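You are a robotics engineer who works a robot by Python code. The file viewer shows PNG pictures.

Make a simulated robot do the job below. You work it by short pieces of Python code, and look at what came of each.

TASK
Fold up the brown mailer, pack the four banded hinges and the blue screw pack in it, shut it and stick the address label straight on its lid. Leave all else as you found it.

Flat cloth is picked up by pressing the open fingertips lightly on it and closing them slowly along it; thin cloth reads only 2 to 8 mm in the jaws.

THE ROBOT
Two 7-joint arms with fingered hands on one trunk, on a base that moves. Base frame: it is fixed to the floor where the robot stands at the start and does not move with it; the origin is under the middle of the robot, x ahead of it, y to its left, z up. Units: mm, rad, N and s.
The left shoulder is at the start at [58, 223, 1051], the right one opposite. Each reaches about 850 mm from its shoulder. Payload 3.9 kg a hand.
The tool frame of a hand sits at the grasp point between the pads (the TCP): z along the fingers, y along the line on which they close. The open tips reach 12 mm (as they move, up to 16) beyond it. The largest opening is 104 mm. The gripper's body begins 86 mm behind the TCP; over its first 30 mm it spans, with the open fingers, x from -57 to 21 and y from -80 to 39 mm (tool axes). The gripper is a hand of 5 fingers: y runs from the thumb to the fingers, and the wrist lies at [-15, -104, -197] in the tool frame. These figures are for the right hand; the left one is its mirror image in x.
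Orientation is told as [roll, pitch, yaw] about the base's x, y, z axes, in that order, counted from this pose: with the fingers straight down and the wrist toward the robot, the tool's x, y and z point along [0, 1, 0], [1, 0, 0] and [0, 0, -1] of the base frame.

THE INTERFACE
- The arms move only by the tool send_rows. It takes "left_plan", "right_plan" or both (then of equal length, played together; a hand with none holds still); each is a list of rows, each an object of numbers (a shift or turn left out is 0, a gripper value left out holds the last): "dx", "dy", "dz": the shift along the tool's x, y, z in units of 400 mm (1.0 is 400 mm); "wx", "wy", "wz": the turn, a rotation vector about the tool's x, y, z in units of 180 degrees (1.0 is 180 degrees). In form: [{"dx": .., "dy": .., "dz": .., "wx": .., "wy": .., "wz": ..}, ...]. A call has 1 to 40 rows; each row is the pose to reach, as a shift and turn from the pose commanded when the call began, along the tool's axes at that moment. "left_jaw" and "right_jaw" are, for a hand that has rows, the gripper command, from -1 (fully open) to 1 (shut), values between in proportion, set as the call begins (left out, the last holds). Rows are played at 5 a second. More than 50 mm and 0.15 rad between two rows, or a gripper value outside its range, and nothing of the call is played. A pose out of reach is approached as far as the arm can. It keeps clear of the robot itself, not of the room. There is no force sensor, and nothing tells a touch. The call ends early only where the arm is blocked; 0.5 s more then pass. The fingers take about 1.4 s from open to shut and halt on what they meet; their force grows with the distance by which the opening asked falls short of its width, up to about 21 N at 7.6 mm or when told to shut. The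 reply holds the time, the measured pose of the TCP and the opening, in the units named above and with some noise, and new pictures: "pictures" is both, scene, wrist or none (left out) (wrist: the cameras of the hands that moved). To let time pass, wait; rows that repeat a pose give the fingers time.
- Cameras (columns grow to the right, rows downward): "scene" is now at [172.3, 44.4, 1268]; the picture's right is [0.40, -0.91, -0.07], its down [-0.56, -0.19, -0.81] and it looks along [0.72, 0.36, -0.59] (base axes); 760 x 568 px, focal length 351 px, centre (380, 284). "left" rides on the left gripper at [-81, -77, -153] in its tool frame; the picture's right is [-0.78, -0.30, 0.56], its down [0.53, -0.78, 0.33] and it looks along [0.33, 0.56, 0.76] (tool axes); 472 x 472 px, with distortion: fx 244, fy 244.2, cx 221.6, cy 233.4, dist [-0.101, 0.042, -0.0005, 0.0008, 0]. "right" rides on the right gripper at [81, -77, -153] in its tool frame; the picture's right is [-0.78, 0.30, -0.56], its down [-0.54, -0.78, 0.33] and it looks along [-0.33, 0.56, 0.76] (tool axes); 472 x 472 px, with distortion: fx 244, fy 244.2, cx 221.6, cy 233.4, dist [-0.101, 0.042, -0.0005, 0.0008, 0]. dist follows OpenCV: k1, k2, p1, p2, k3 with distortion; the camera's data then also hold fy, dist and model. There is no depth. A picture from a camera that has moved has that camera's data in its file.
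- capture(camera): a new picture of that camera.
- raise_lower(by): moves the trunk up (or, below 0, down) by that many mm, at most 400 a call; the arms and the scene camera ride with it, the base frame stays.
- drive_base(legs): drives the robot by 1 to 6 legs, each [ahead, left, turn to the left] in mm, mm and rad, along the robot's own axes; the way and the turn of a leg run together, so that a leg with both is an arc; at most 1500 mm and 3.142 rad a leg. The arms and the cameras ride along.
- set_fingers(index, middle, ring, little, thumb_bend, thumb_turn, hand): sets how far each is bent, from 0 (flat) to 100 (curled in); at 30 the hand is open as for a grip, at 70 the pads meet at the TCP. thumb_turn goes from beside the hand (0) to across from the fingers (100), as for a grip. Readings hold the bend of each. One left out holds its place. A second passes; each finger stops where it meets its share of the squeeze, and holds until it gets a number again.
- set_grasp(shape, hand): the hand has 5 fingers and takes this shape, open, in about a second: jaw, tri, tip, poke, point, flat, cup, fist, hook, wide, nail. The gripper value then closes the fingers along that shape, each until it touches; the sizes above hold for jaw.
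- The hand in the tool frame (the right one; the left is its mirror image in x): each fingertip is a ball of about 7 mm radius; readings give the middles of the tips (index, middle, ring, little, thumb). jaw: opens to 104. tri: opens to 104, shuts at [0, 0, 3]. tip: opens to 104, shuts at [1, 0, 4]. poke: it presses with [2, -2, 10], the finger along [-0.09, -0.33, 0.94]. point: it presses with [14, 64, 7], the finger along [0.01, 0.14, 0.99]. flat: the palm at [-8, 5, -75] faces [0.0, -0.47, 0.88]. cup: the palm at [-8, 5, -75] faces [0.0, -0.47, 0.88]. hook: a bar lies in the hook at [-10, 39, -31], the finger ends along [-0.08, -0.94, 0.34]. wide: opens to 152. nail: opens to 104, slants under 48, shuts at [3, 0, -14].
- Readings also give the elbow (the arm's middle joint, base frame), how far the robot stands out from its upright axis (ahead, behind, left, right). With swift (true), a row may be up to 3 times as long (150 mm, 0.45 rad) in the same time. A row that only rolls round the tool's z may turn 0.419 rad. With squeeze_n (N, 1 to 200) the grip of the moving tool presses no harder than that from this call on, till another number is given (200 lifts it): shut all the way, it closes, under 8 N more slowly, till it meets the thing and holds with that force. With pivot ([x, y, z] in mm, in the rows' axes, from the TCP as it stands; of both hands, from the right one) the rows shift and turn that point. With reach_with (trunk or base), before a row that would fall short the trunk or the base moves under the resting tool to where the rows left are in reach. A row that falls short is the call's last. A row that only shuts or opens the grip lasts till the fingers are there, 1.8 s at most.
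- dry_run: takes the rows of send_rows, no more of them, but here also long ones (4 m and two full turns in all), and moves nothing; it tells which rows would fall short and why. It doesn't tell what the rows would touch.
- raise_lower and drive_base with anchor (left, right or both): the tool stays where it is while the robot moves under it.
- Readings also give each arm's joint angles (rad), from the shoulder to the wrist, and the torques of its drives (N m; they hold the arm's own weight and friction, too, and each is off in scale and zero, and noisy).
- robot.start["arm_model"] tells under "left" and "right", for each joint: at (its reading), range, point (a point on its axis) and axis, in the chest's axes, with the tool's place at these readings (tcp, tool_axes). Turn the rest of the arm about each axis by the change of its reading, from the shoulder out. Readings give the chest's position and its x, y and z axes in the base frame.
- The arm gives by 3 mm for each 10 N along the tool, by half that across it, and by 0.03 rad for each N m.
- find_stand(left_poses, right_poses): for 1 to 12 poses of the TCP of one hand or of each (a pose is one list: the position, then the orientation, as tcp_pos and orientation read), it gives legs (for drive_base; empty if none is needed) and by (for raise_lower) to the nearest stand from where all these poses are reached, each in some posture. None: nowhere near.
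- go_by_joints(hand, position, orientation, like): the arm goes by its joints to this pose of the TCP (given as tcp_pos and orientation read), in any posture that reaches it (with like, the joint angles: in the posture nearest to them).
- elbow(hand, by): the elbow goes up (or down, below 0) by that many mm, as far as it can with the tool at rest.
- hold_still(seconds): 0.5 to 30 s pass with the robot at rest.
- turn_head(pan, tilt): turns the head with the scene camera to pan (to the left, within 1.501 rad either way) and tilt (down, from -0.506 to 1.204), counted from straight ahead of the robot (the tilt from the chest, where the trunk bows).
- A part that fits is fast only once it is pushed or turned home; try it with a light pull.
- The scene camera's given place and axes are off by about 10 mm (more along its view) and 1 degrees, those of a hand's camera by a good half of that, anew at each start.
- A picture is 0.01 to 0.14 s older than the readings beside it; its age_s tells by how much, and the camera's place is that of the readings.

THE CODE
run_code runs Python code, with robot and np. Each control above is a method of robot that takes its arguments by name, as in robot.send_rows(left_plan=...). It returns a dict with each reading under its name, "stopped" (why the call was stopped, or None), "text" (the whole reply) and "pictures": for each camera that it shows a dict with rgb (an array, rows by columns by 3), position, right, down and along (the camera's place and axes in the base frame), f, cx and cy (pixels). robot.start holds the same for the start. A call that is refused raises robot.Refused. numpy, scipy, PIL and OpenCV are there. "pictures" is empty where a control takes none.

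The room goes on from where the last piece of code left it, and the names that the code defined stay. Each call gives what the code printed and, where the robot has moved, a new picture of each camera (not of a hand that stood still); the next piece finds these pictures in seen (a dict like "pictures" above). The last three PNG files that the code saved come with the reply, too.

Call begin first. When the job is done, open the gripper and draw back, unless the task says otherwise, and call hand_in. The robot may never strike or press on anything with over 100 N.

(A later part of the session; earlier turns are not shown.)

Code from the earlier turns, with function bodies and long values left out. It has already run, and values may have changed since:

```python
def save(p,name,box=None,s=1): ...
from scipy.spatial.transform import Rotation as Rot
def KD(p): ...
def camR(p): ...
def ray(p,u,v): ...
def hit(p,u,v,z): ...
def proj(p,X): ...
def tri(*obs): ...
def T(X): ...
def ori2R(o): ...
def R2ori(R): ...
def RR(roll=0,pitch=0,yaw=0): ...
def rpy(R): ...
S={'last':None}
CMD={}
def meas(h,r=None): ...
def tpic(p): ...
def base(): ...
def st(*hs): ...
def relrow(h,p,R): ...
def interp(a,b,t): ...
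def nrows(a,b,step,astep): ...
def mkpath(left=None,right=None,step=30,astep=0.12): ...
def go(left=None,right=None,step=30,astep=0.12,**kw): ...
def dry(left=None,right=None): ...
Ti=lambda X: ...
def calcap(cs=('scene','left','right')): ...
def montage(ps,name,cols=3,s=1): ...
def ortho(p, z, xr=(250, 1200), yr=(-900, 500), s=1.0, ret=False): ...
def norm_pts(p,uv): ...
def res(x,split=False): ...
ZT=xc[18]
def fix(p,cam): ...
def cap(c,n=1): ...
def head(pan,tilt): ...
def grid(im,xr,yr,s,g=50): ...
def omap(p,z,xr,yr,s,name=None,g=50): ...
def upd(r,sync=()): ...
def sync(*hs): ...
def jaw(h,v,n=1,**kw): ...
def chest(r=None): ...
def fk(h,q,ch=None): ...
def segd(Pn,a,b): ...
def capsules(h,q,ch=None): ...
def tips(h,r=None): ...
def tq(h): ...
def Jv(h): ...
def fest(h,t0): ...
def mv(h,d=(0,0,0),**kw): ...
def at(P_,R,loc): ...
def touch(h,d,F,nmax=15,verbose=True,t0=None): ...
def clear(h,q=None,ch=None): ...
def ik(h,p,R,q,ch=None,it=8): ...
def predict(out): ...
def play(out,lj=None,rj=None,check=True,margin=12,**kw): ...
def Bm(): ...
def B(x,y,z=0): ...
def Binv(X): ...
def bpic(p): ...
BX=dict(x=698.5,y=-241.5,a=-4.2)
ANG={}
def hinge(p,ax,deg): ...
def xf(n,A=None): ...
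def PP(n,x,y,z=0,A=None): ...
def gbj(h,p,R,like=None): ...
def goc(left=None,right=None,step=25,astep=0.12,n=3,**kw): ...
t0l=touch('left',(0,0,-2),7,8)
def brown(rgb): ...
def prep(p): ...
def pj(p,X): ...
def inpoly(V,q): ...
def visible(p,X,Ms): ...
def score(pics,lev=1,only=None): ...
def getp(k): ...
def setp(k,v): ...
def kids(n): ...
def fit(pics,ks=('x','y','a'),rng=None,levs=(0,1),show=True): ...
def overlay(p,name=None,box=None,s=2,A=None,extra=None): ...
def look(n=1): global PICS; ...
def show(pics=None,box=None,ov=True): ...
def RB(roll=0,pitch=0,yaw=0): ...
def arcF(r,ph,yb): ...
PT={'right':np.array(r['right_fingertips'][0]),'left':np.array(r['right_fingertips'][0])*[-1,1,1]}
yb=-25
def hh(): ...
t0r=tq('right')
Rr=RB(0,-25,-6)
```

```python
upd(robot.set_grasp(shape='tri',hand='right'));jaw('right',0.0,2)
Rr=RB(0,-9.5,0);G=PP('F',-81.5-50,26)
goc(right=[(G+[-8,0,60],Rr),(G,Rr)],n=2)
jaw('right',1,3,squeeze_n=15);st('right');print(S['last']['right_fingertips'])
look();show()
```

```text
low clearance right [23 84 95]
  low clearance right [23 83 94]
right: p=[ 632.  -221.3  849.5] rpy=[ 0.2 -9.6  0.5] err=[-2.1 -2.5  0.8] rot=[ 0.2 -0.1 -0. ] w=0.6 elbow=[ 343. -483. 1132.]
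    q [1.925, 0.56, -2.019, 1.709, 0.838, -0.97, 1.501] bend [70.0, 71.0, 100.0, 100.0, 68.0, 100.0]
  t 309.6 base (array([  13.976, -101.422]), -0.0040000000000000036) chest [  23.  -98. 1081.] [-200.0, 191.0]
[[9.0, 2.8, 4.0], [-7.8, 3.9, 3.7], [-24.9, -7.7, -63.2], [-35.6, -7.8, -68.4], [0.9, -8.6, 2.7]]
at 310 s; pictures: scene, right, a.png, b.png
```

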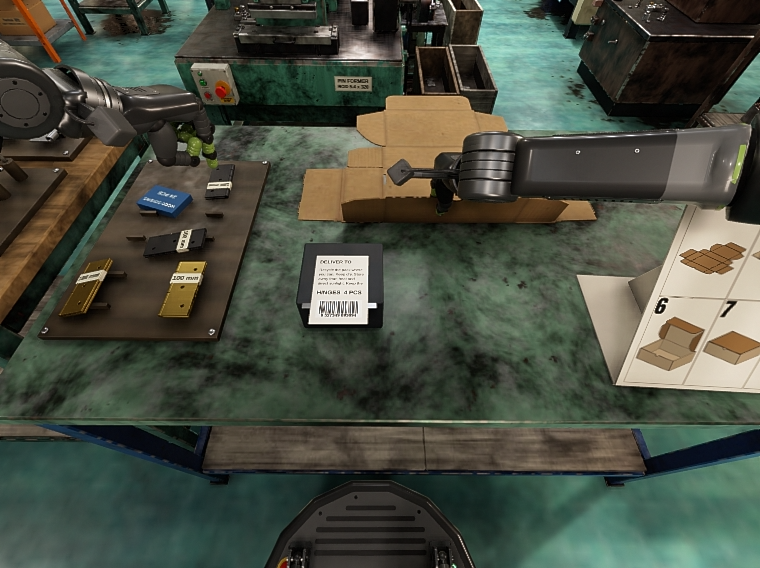

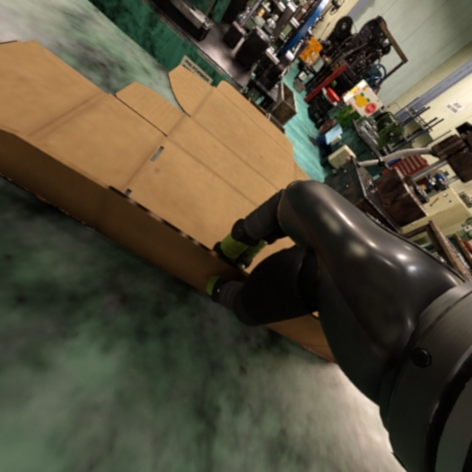

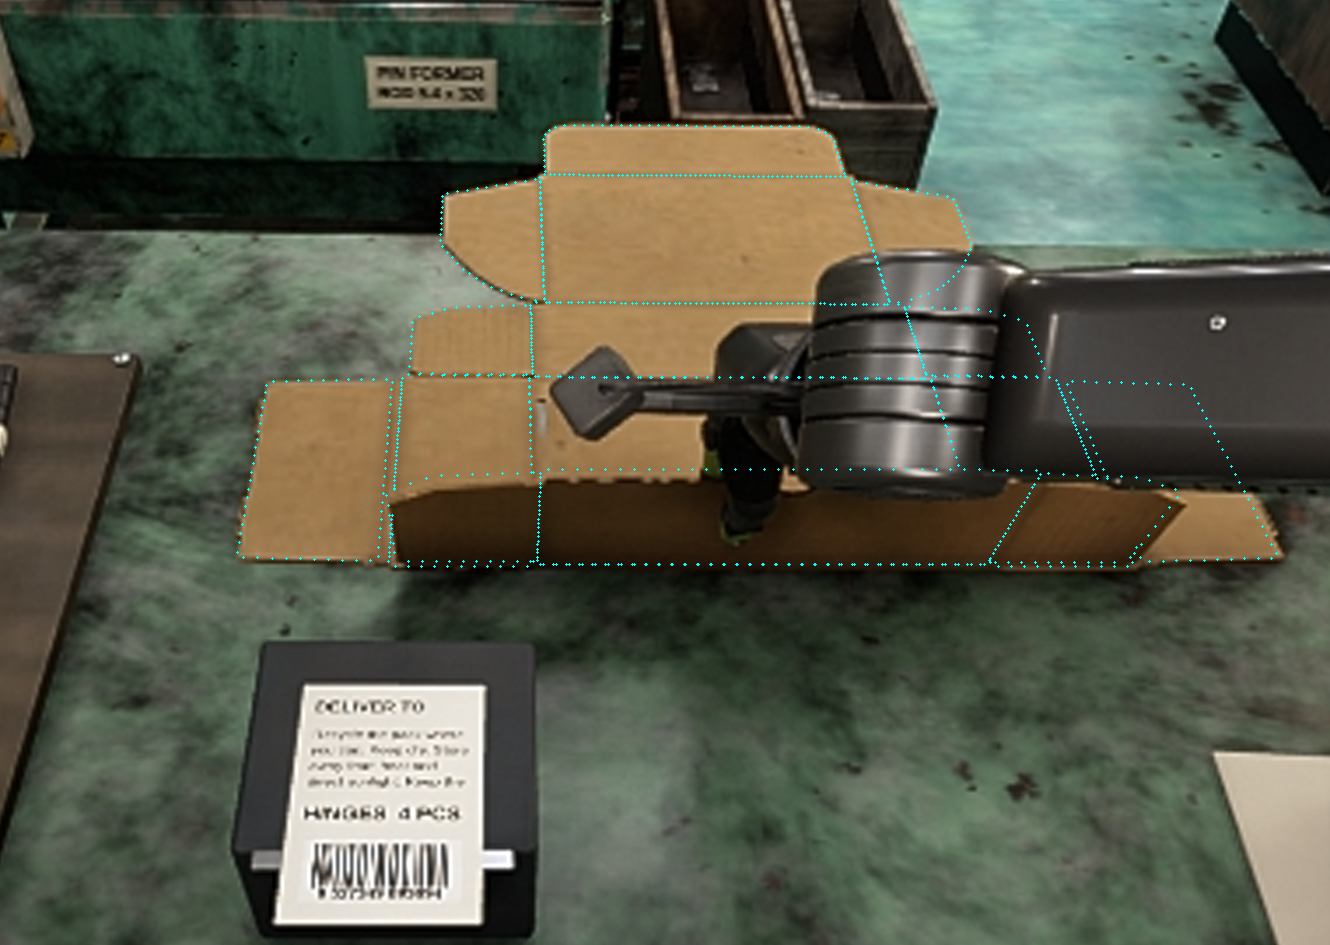

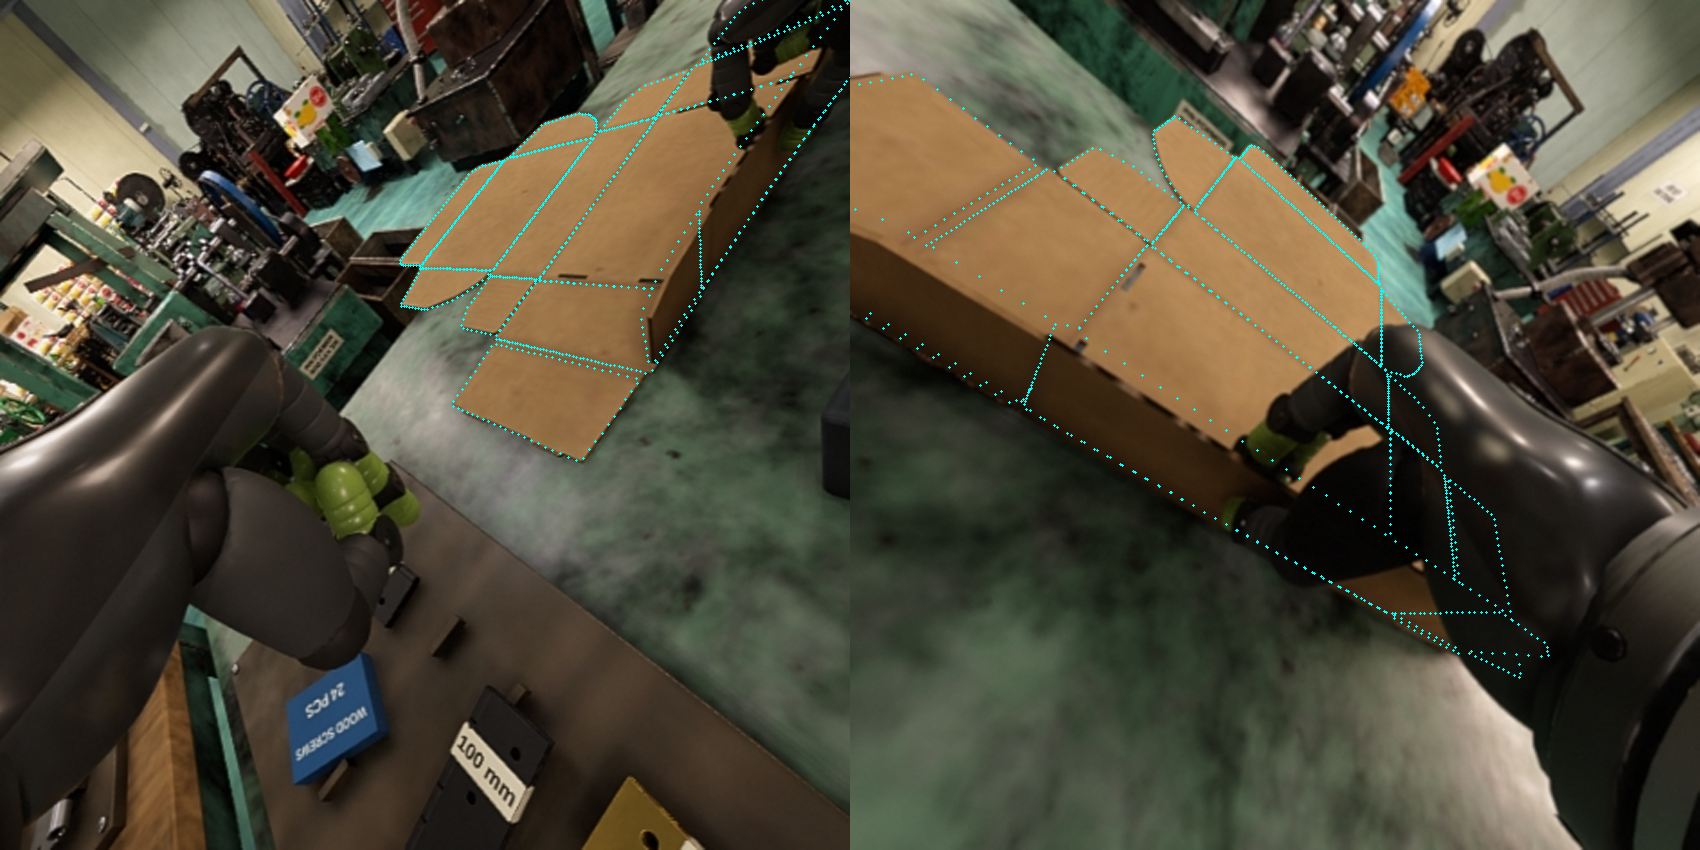

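```python
mv('right',(2,0,4),step=4)
goc(right=(CMD['right'][0]+[-84,50,0],None),step=10,n=5)
look();BX['x']-=84;BX['y']+=50;ANG['F']=75;fit(PICS,('x','y','a','F'),{'a':(-8,8),'F':(60,90)});show();st('right')
```

```text
low clearance right [24 86 98]
{'x': 639.1, 'y': -193.3, 'a': 0.7, 'F': 78.4} 410.7
right: p=[ 550.2 -172.   853.8] rpy=[ 0.1 -9.6  0.5] err=[-1.9 -3.2  1.1] rot=[ 0.1 -0.1 -0.1] w=0.5 elbow=[ 349. -467. 1137.]
    q [1.927, 0.51, -1.993, 1.976, 0.759, -1.204, 1.737] bend [71.0, 71.0, 100.0, 100.0, 68.0, 100.0]
  t 313.1 base (array([  13.976, -101.422]), -0.0040000000000000036) chest [  21.  -98. 1084.] [-200.0, 191.0]
at 313 s; pictures: scene, right, a.png, b.png
```

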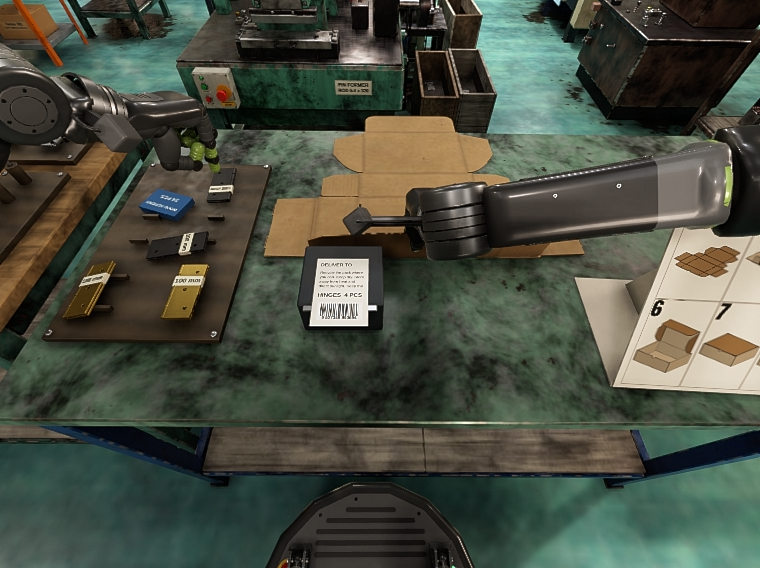

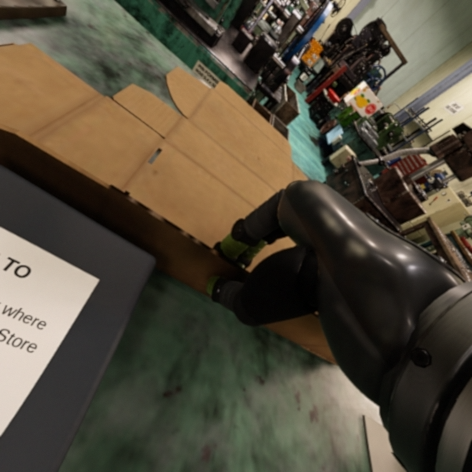

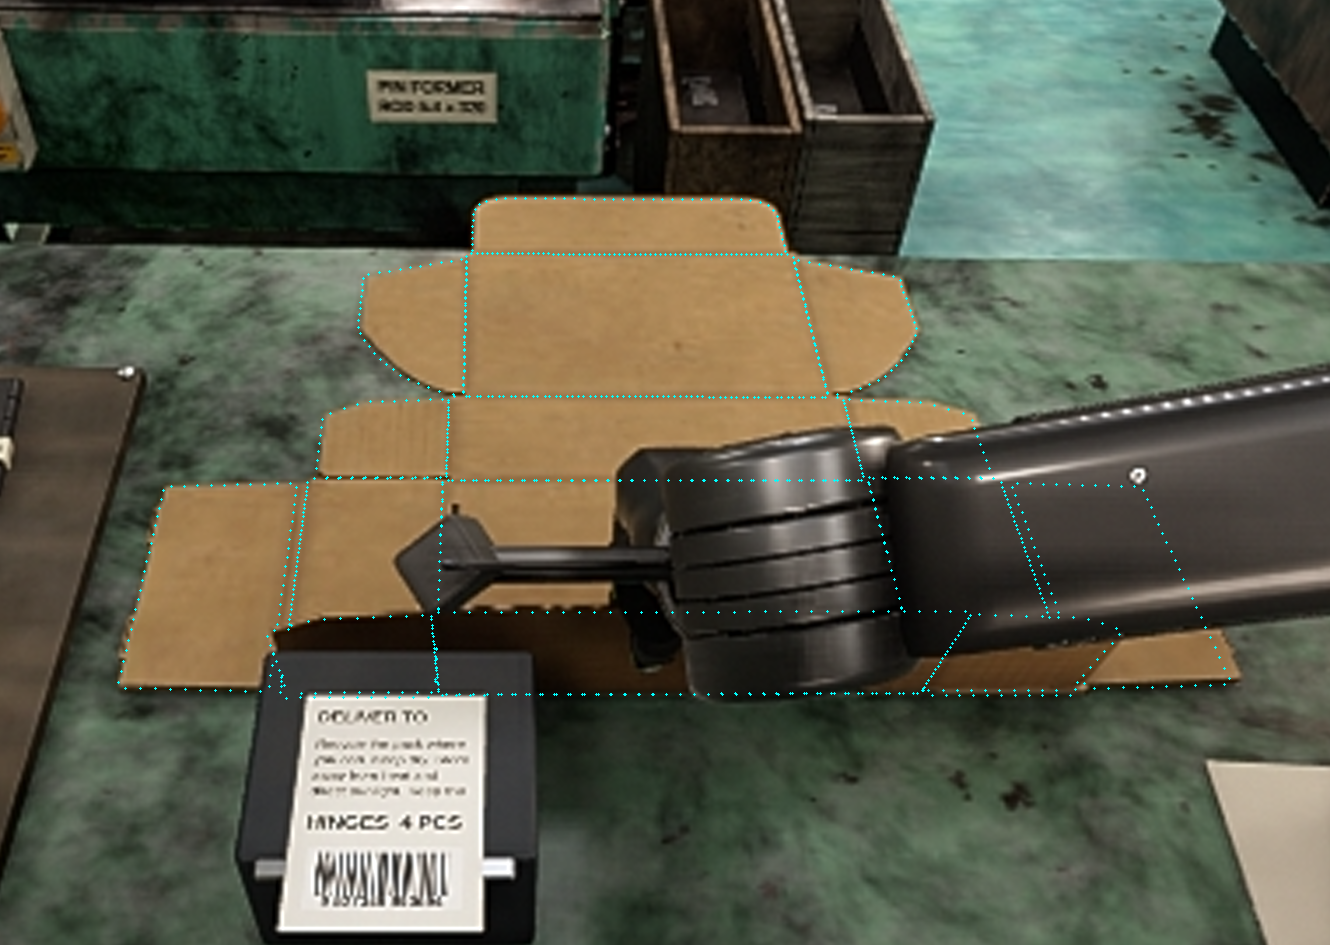

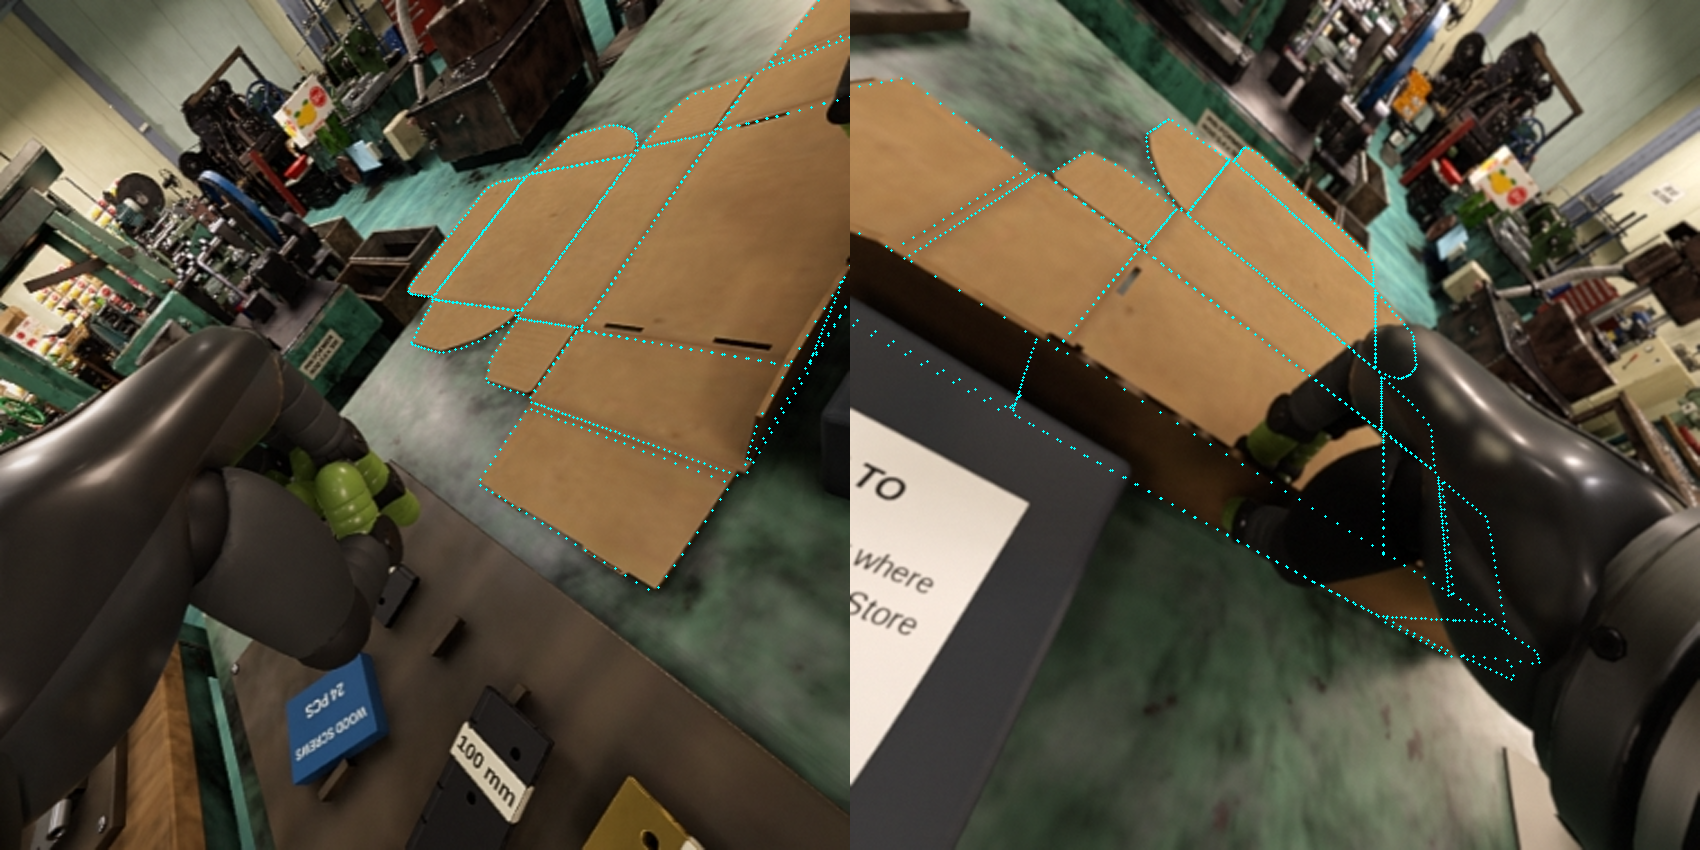

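```python
upd(robot.drive_base(legs=[[0,0,-0.19]],anchor='right'),('left','right'));st();print(clear('left'),clear('right'))
upd(robot.set_grasp(shape='point',hand='left'))
AX7=np.array([0,0.6,0.8])
def TW(R,deg): return R@Rot.from_rotvec(AX7*np.radians(deg)).as_matrix()
for sg in(1,-1):
    R=TW(RR(0,-16,-45),sg*90);print(sg,'x_t',R[:,0],'y_t',R[:,1])
```

```text
left: p=[636.1  18.8 958.1] rpy=[  0.2 -14.8 -41.4] err=[0. 0. 0.] rot=[0. 0. 0.] w=0.0 elbow=[ 334.  336. 1021.]
    q [1.372, 0.998, -0.962, 1.772, 1.292, -1.028, 0.183] bend [71.0, 93.0, 95.0, 96.0, 100.0, 100.0]
right: p=[ 550.  -171.7  854.1] rpy=[-0.  -9.3  0.2] err=[0. 0. 0.] rot=[0. 0. 0.] w=0.5 elbow=[ 314. -457. 1133.]
    q [1.913, 0.272, -1.941, 1.81, 0.822, -1.126, 1.642] bend [71.0, 71.0, 100.0, 100.0, 68.0, 100.0]
  t 315.2 base (array([ 10.801, -98.08 ]), -0.19499999999999995) chest [  23.  -99. 1082.] [-197.0, 194.0]
[453 158 127] [ 78  49 100]
1 x_t [ 0.427 -0.427  0.797] y_t [-0.227 -0.904 -0.362]
-1 x_t [-0.427  0.427 -0.797] y_t [ 0.904  0.227 -0.362]
at 317 s; pictures: scene, left
```

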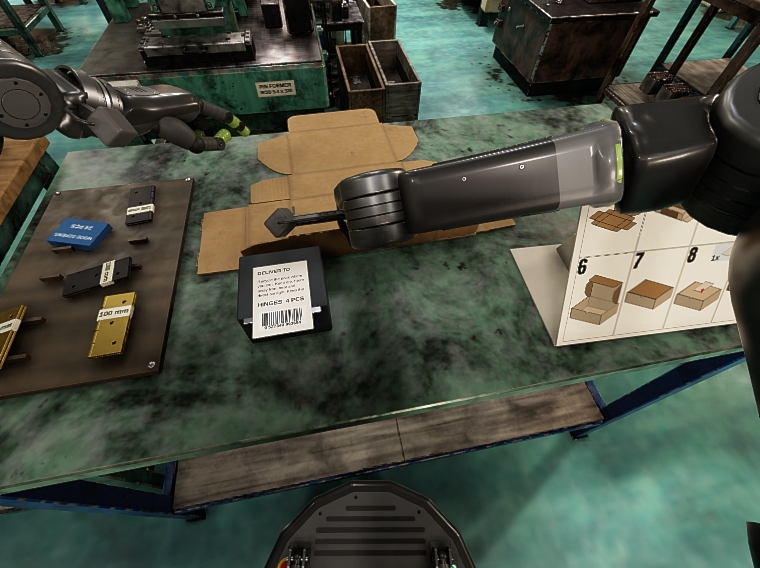

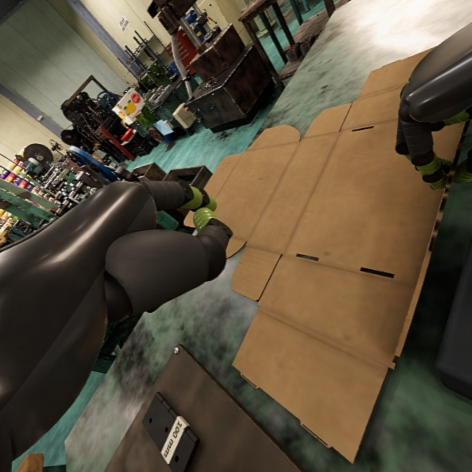

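```python
BX.update(z=0.,p=0.,r=0.)
def Bm(): 
    return np.array([BX['x'],BX['y'],ZT+BX['z']]),Rot.from_euler('xyz',[BX['r'],BX['p'],BX['a']],degrees=True).as_matrix()
WR={'right':np.array([-15,-104,-197.]),'left':np.array([15,-104,-197.])}
r=upd(robot.hold_still(seconds=0.5));PT['left']=np.array(r['left_fingertips'][0]);print(r['left_fingertips'])
Rd=RR(0,-13,-48);Ru=TW(Rd,-170);print(Ru)
W=np.array([600,140,1080.])
path=[at(W,TW(Rd,-t),WR['left']) for t in(0,60,120,170)]+[at(B(160,200,40),Ru,PT['left']),at(B(165,195,14),Ru,PT['left']),at(B(208,148,14),Ru,PT['left'])]
dry(left=path);print(predict(mkpath(left=path)))
q=S['last']['left_joint angles']
for w in mkpath(left=path)['left']: q,e=ik('left',*w,q)
print(q,e,fk('left',q)[2][[3,5]])
```

```text
[[-13.9, 61.9, 0.3], [9.9, -7.1, -56.5], [25.2, -10.9, -63.3], [37.4, -9.4, -67.7], [-17.5, 30.9, -27.2]]
[[-0.807  0.07   0.587]
 [-0.576  0.129 -0.807]
 [-0.133 -0.989 -0.064]]
every row is in reach
left fingertips at the last pose, as now bent (base frame): [[649.0, 543.0, 814.0], [591.0, 520.0, 882.0], [583.0, 506.0, 883.0], [576.0, 496.0, 882.0], [625.0, 547.0, 846.0]]
{'left': array([459, 117,  34])}
[ 1.324  0.429 -0.892  0.77   1.41  -0.882  2.369] 0.00015423070702431696 [[408.023 177.259 974.108]
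 [694.339  78.431 985.787]]
at 317 s; pictures: scene
```

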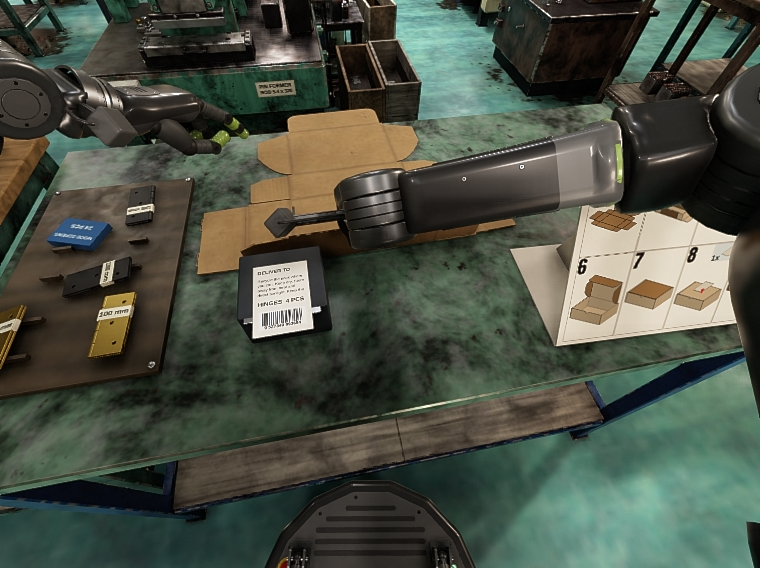

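```python
go(left=path[:4],step=40,astep=0.14);st('left');print(hh())
dirn=Ru[:,2].copy();dirn[2]=0;dirn/=np.linalg.norm(dirn)
Sx=B(214,150,0)-dirn*42
go(left=[at(Sx+[0,0,70],Ru,PT['left']),at(Sx+[0,0,25],Ru,PT['left'])],step=20);go(left=at(Sx+[0,0,16],Ru,PT['left']),step=5)
t0l=touch('left',(0,0,-1.5),1.5,5);print(Binv(tips('left')),clear('left'))
look();show()
```

```text
left: p=[734.6   4.  968.3] rpy=[-64.9  81.6  61.2] err=[-0.4  0.9  1.8] rot=[-0.1 -0.   0.4] w=96.2 elbow=[359. 298. 984.]
    q [1.257, 0.829, -0.824, 1.471, 1.367, -1.063, 2.775] bend [29.0, 100.0, 100.0, 100.0, 99.0, 87.0]
  t 322.7 base (array([ 10.801, -98.08 ]), -0.19499999999999995) chest [  24.  -99. 1081.] [-197.0, 194.0]
192
  [810.827 -22.452 872.342] [814.4 883.  885.1 882.2 847.3] [-0.6  0.1 -0.3]
  [810.827 -22.452 870.842] [813.9 882.5 884.6 881.8 846.7] [-1.3  0.8  0.4]
  [810.827 -22.452 869.342] [810.9 879.4 881.6 878.7 843.7] [-0.8  0.2 -0.1]
  [810.827 -22.452 867.842] [809.5 878.  880.2 877.3 842.3] [-1.1 -0.1 -0. ]
  [810.827 -22.452 866.342] [808.  876.5 878.7 875.8 840.8] [-1.  0.  0.]
[[190.743 184.725   9.575]
 [133.337 208.43   78.104]
 [116.706 204.731  80.228]
 [104.374 201.53   77.379]
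 [175.379 205.139  42.4  ]] [538 139  32]
at 329 s; pictures: scene, left, a.png, b.png
```

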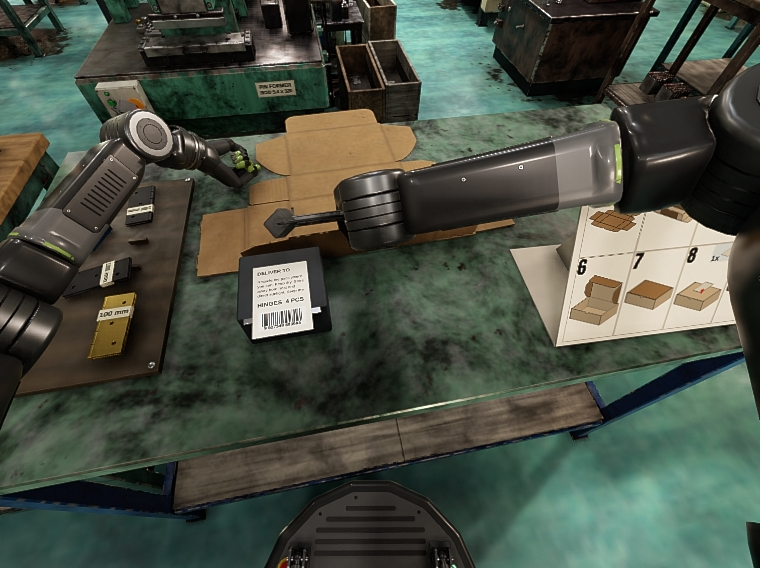

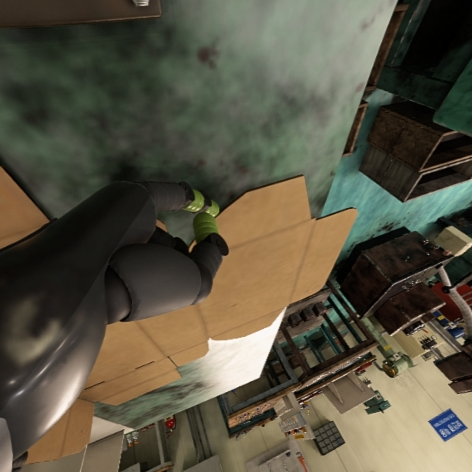

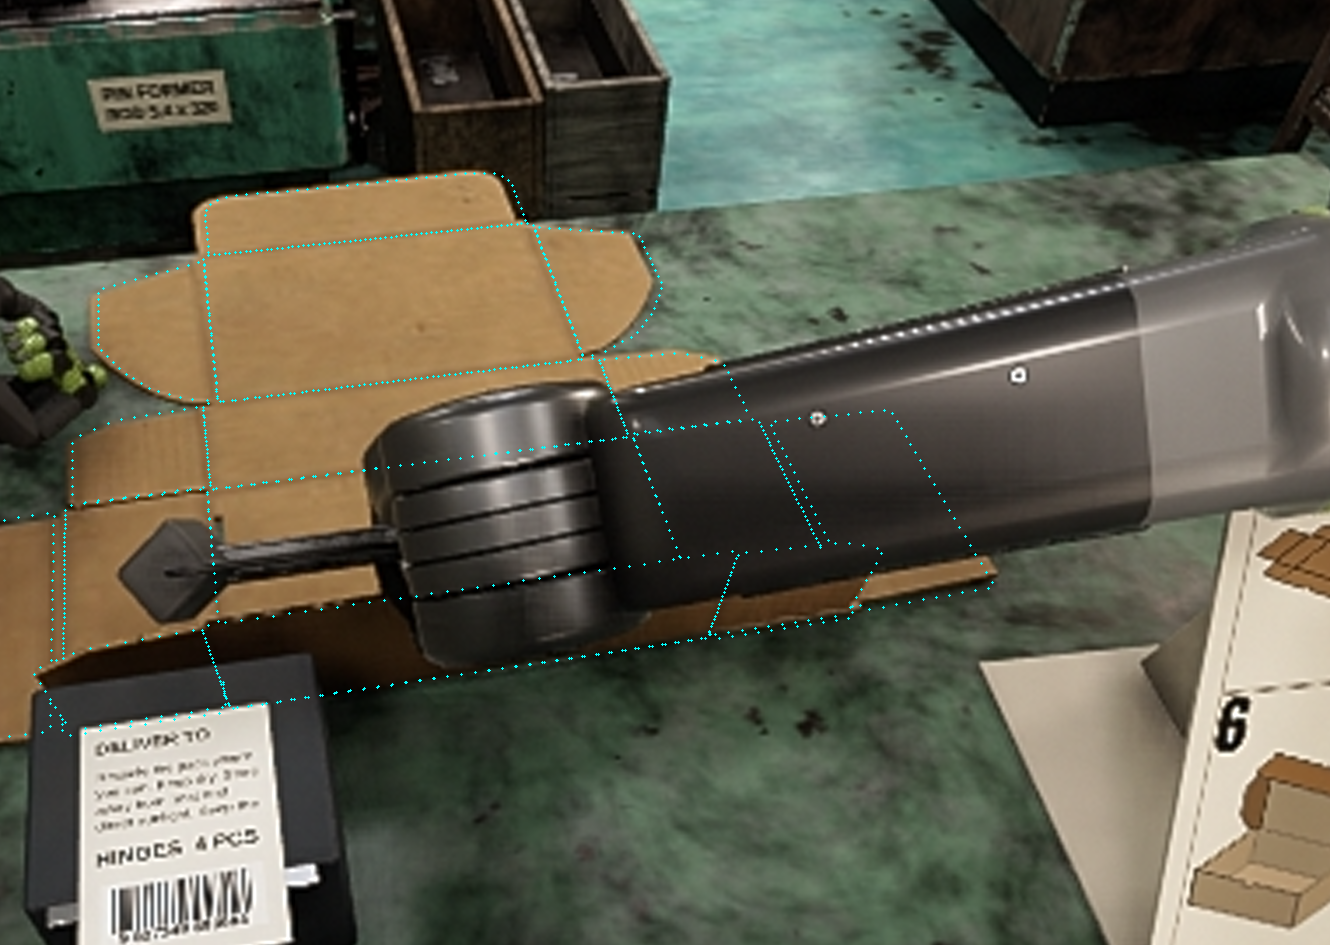

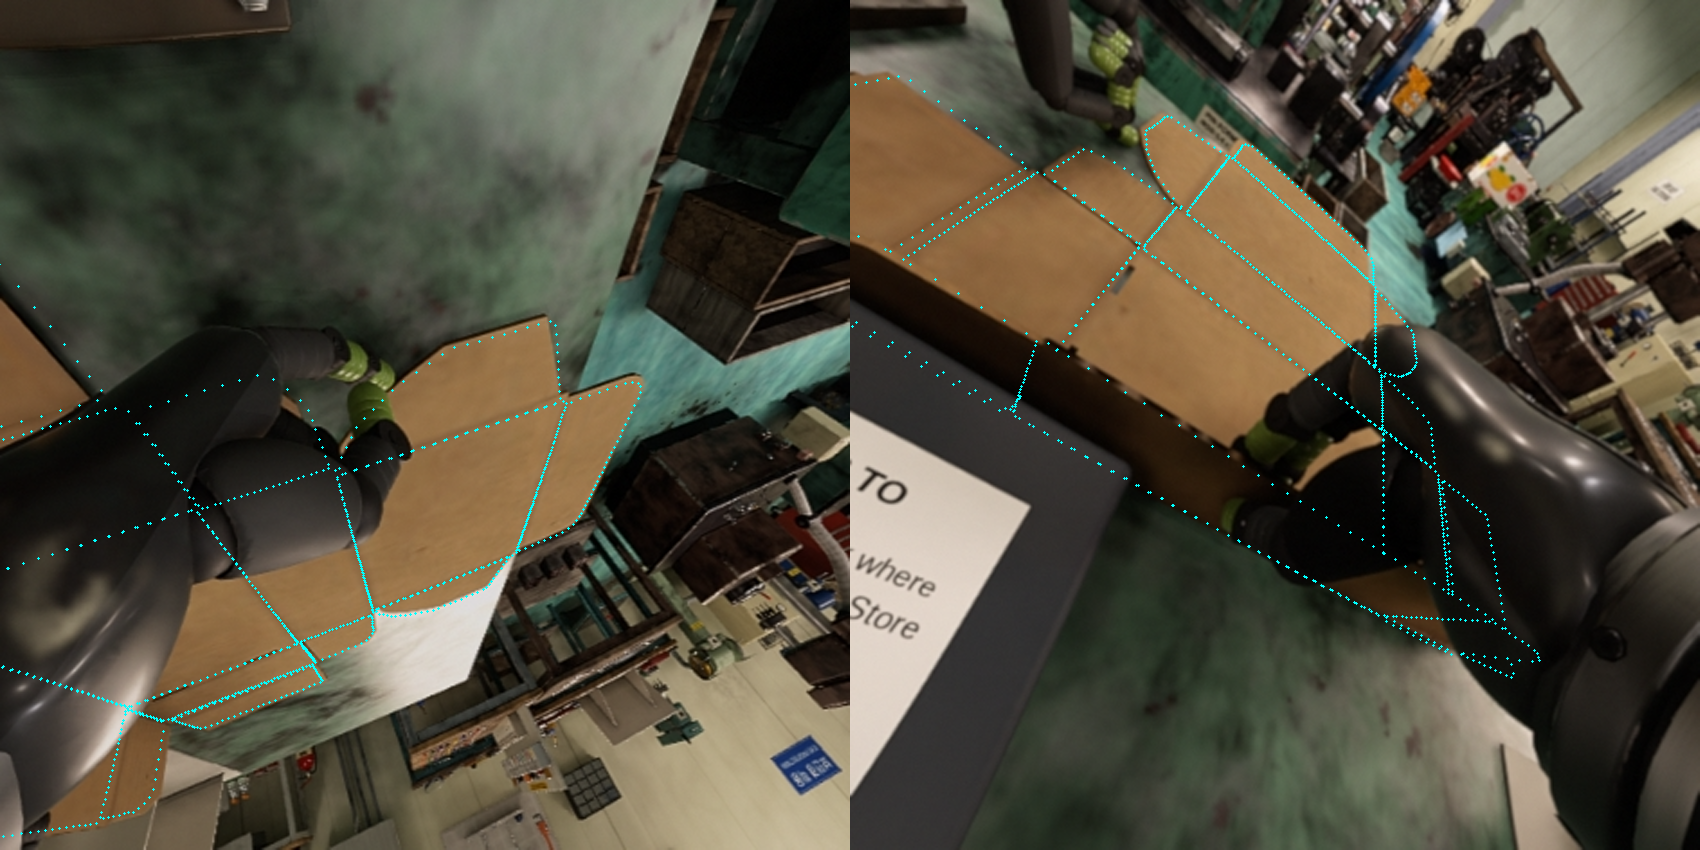

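```python
G0=CMD['right']
go(right=(G0[0]+[10,0,85],RR(0,-14,0.5)),step=10);st('right')
look();SBOX=(170,70,560,330);show(ov=False);print(fest('left',t0l))
```

```text
right: p=[ 559.3 -171.9  940.3] rpy=[  0.2 -14.1   0.5] err=[-0.7 -0.1  1.2] rot=[ 0.2 -0.1  0.1] w=0.0 elbow=[ 302. -464. 1174.]
    q [2.039, 0.305, -1.85, 1.834, 0.906, -1.168, 1.573] bend [71.0, 71.0, 100.0, 100.0, 68.0, 100.0]
  t 332.4 base (array([ 10.801, -98.08 ]), -0.19499999999999995) chest [  24.  -99. 1082.] [-197.0, 194.0]
[ 0.386 -0.491 -0.68 ]
at 332 s; pictures: scene, right, a.png, b.png
```

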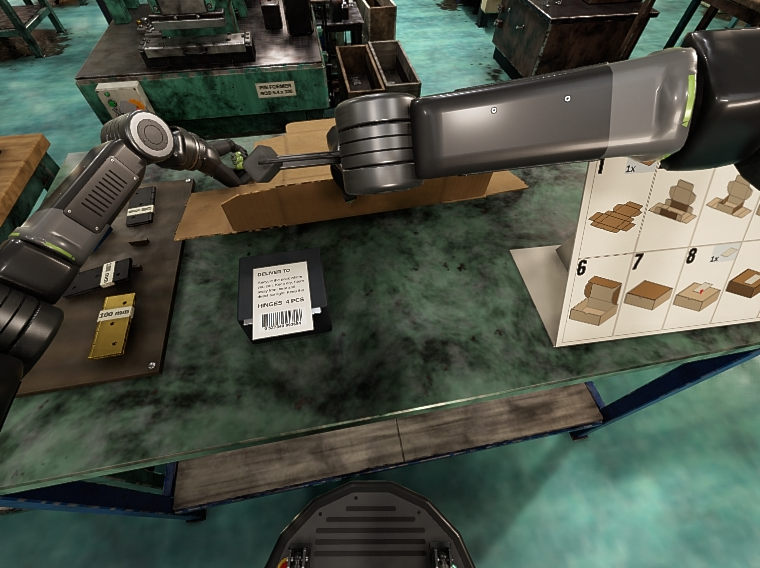

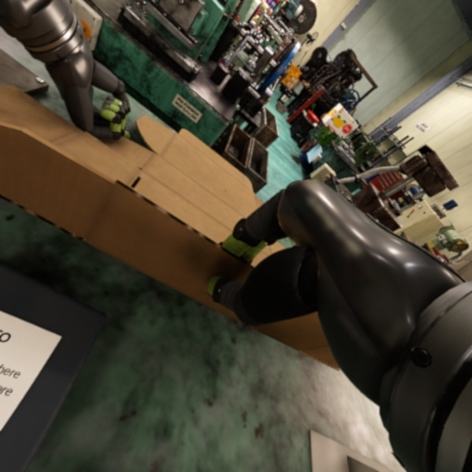

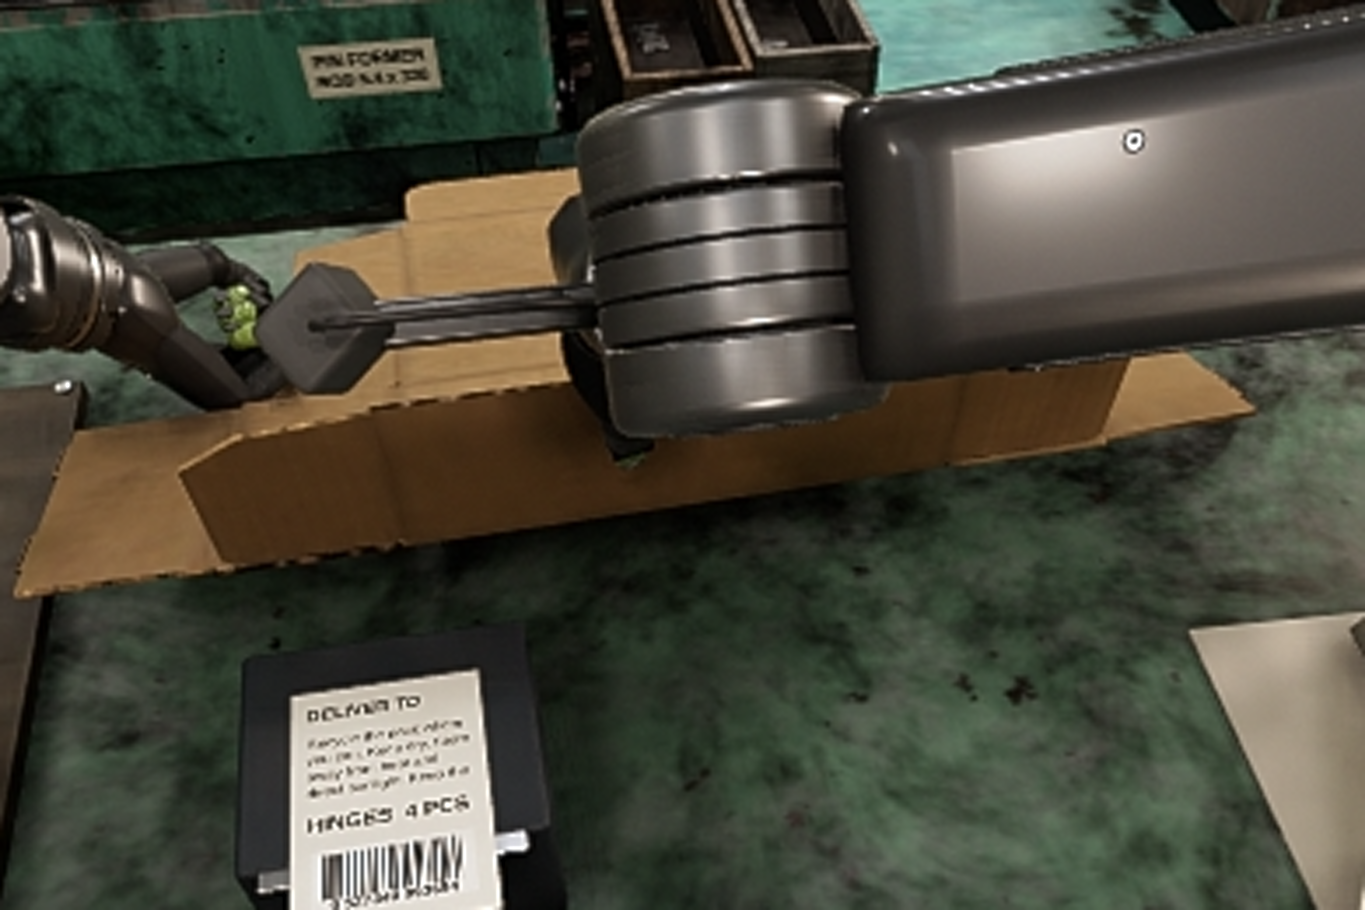

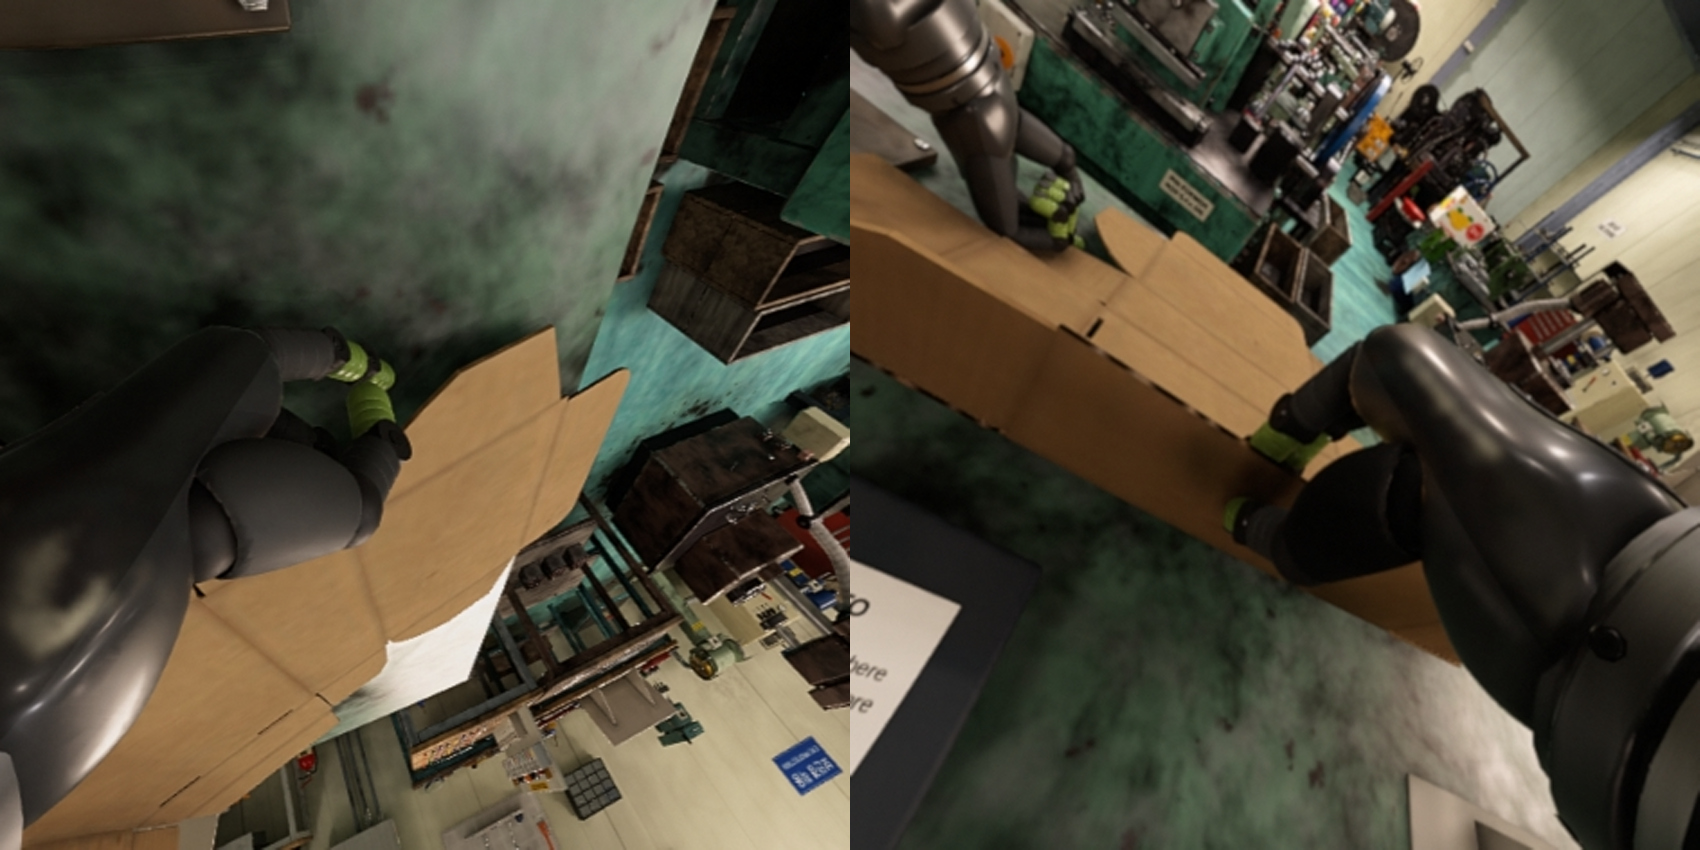

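```python
BX0=dict(BX);BX.update(x=651,z=68,p=12,a=1.2);ANG['F']=65
fit(PICS,('x','y','a','z','p','r','F','K','lid'));show();print(PP('DL',200,170)-[0,0,ZT],PP('DL',214,150)-[0,0,ZT],tips('left')[0]-[0,0,ZT])
```

```text
{'x': 641.0, 'y': -195.3, 'a': 2.3, 'z': 69.9, 'p': 13.6, 'r': 0.6, 'F': 73.5, 'K': 3.6, 'lid': -2.0} 370.7
[830.188 -17.523  31.351] [844.632 -36.955  28.227] [827.454  -6.344   9.447]
at 332 s; pictures: a.png, b.png
```

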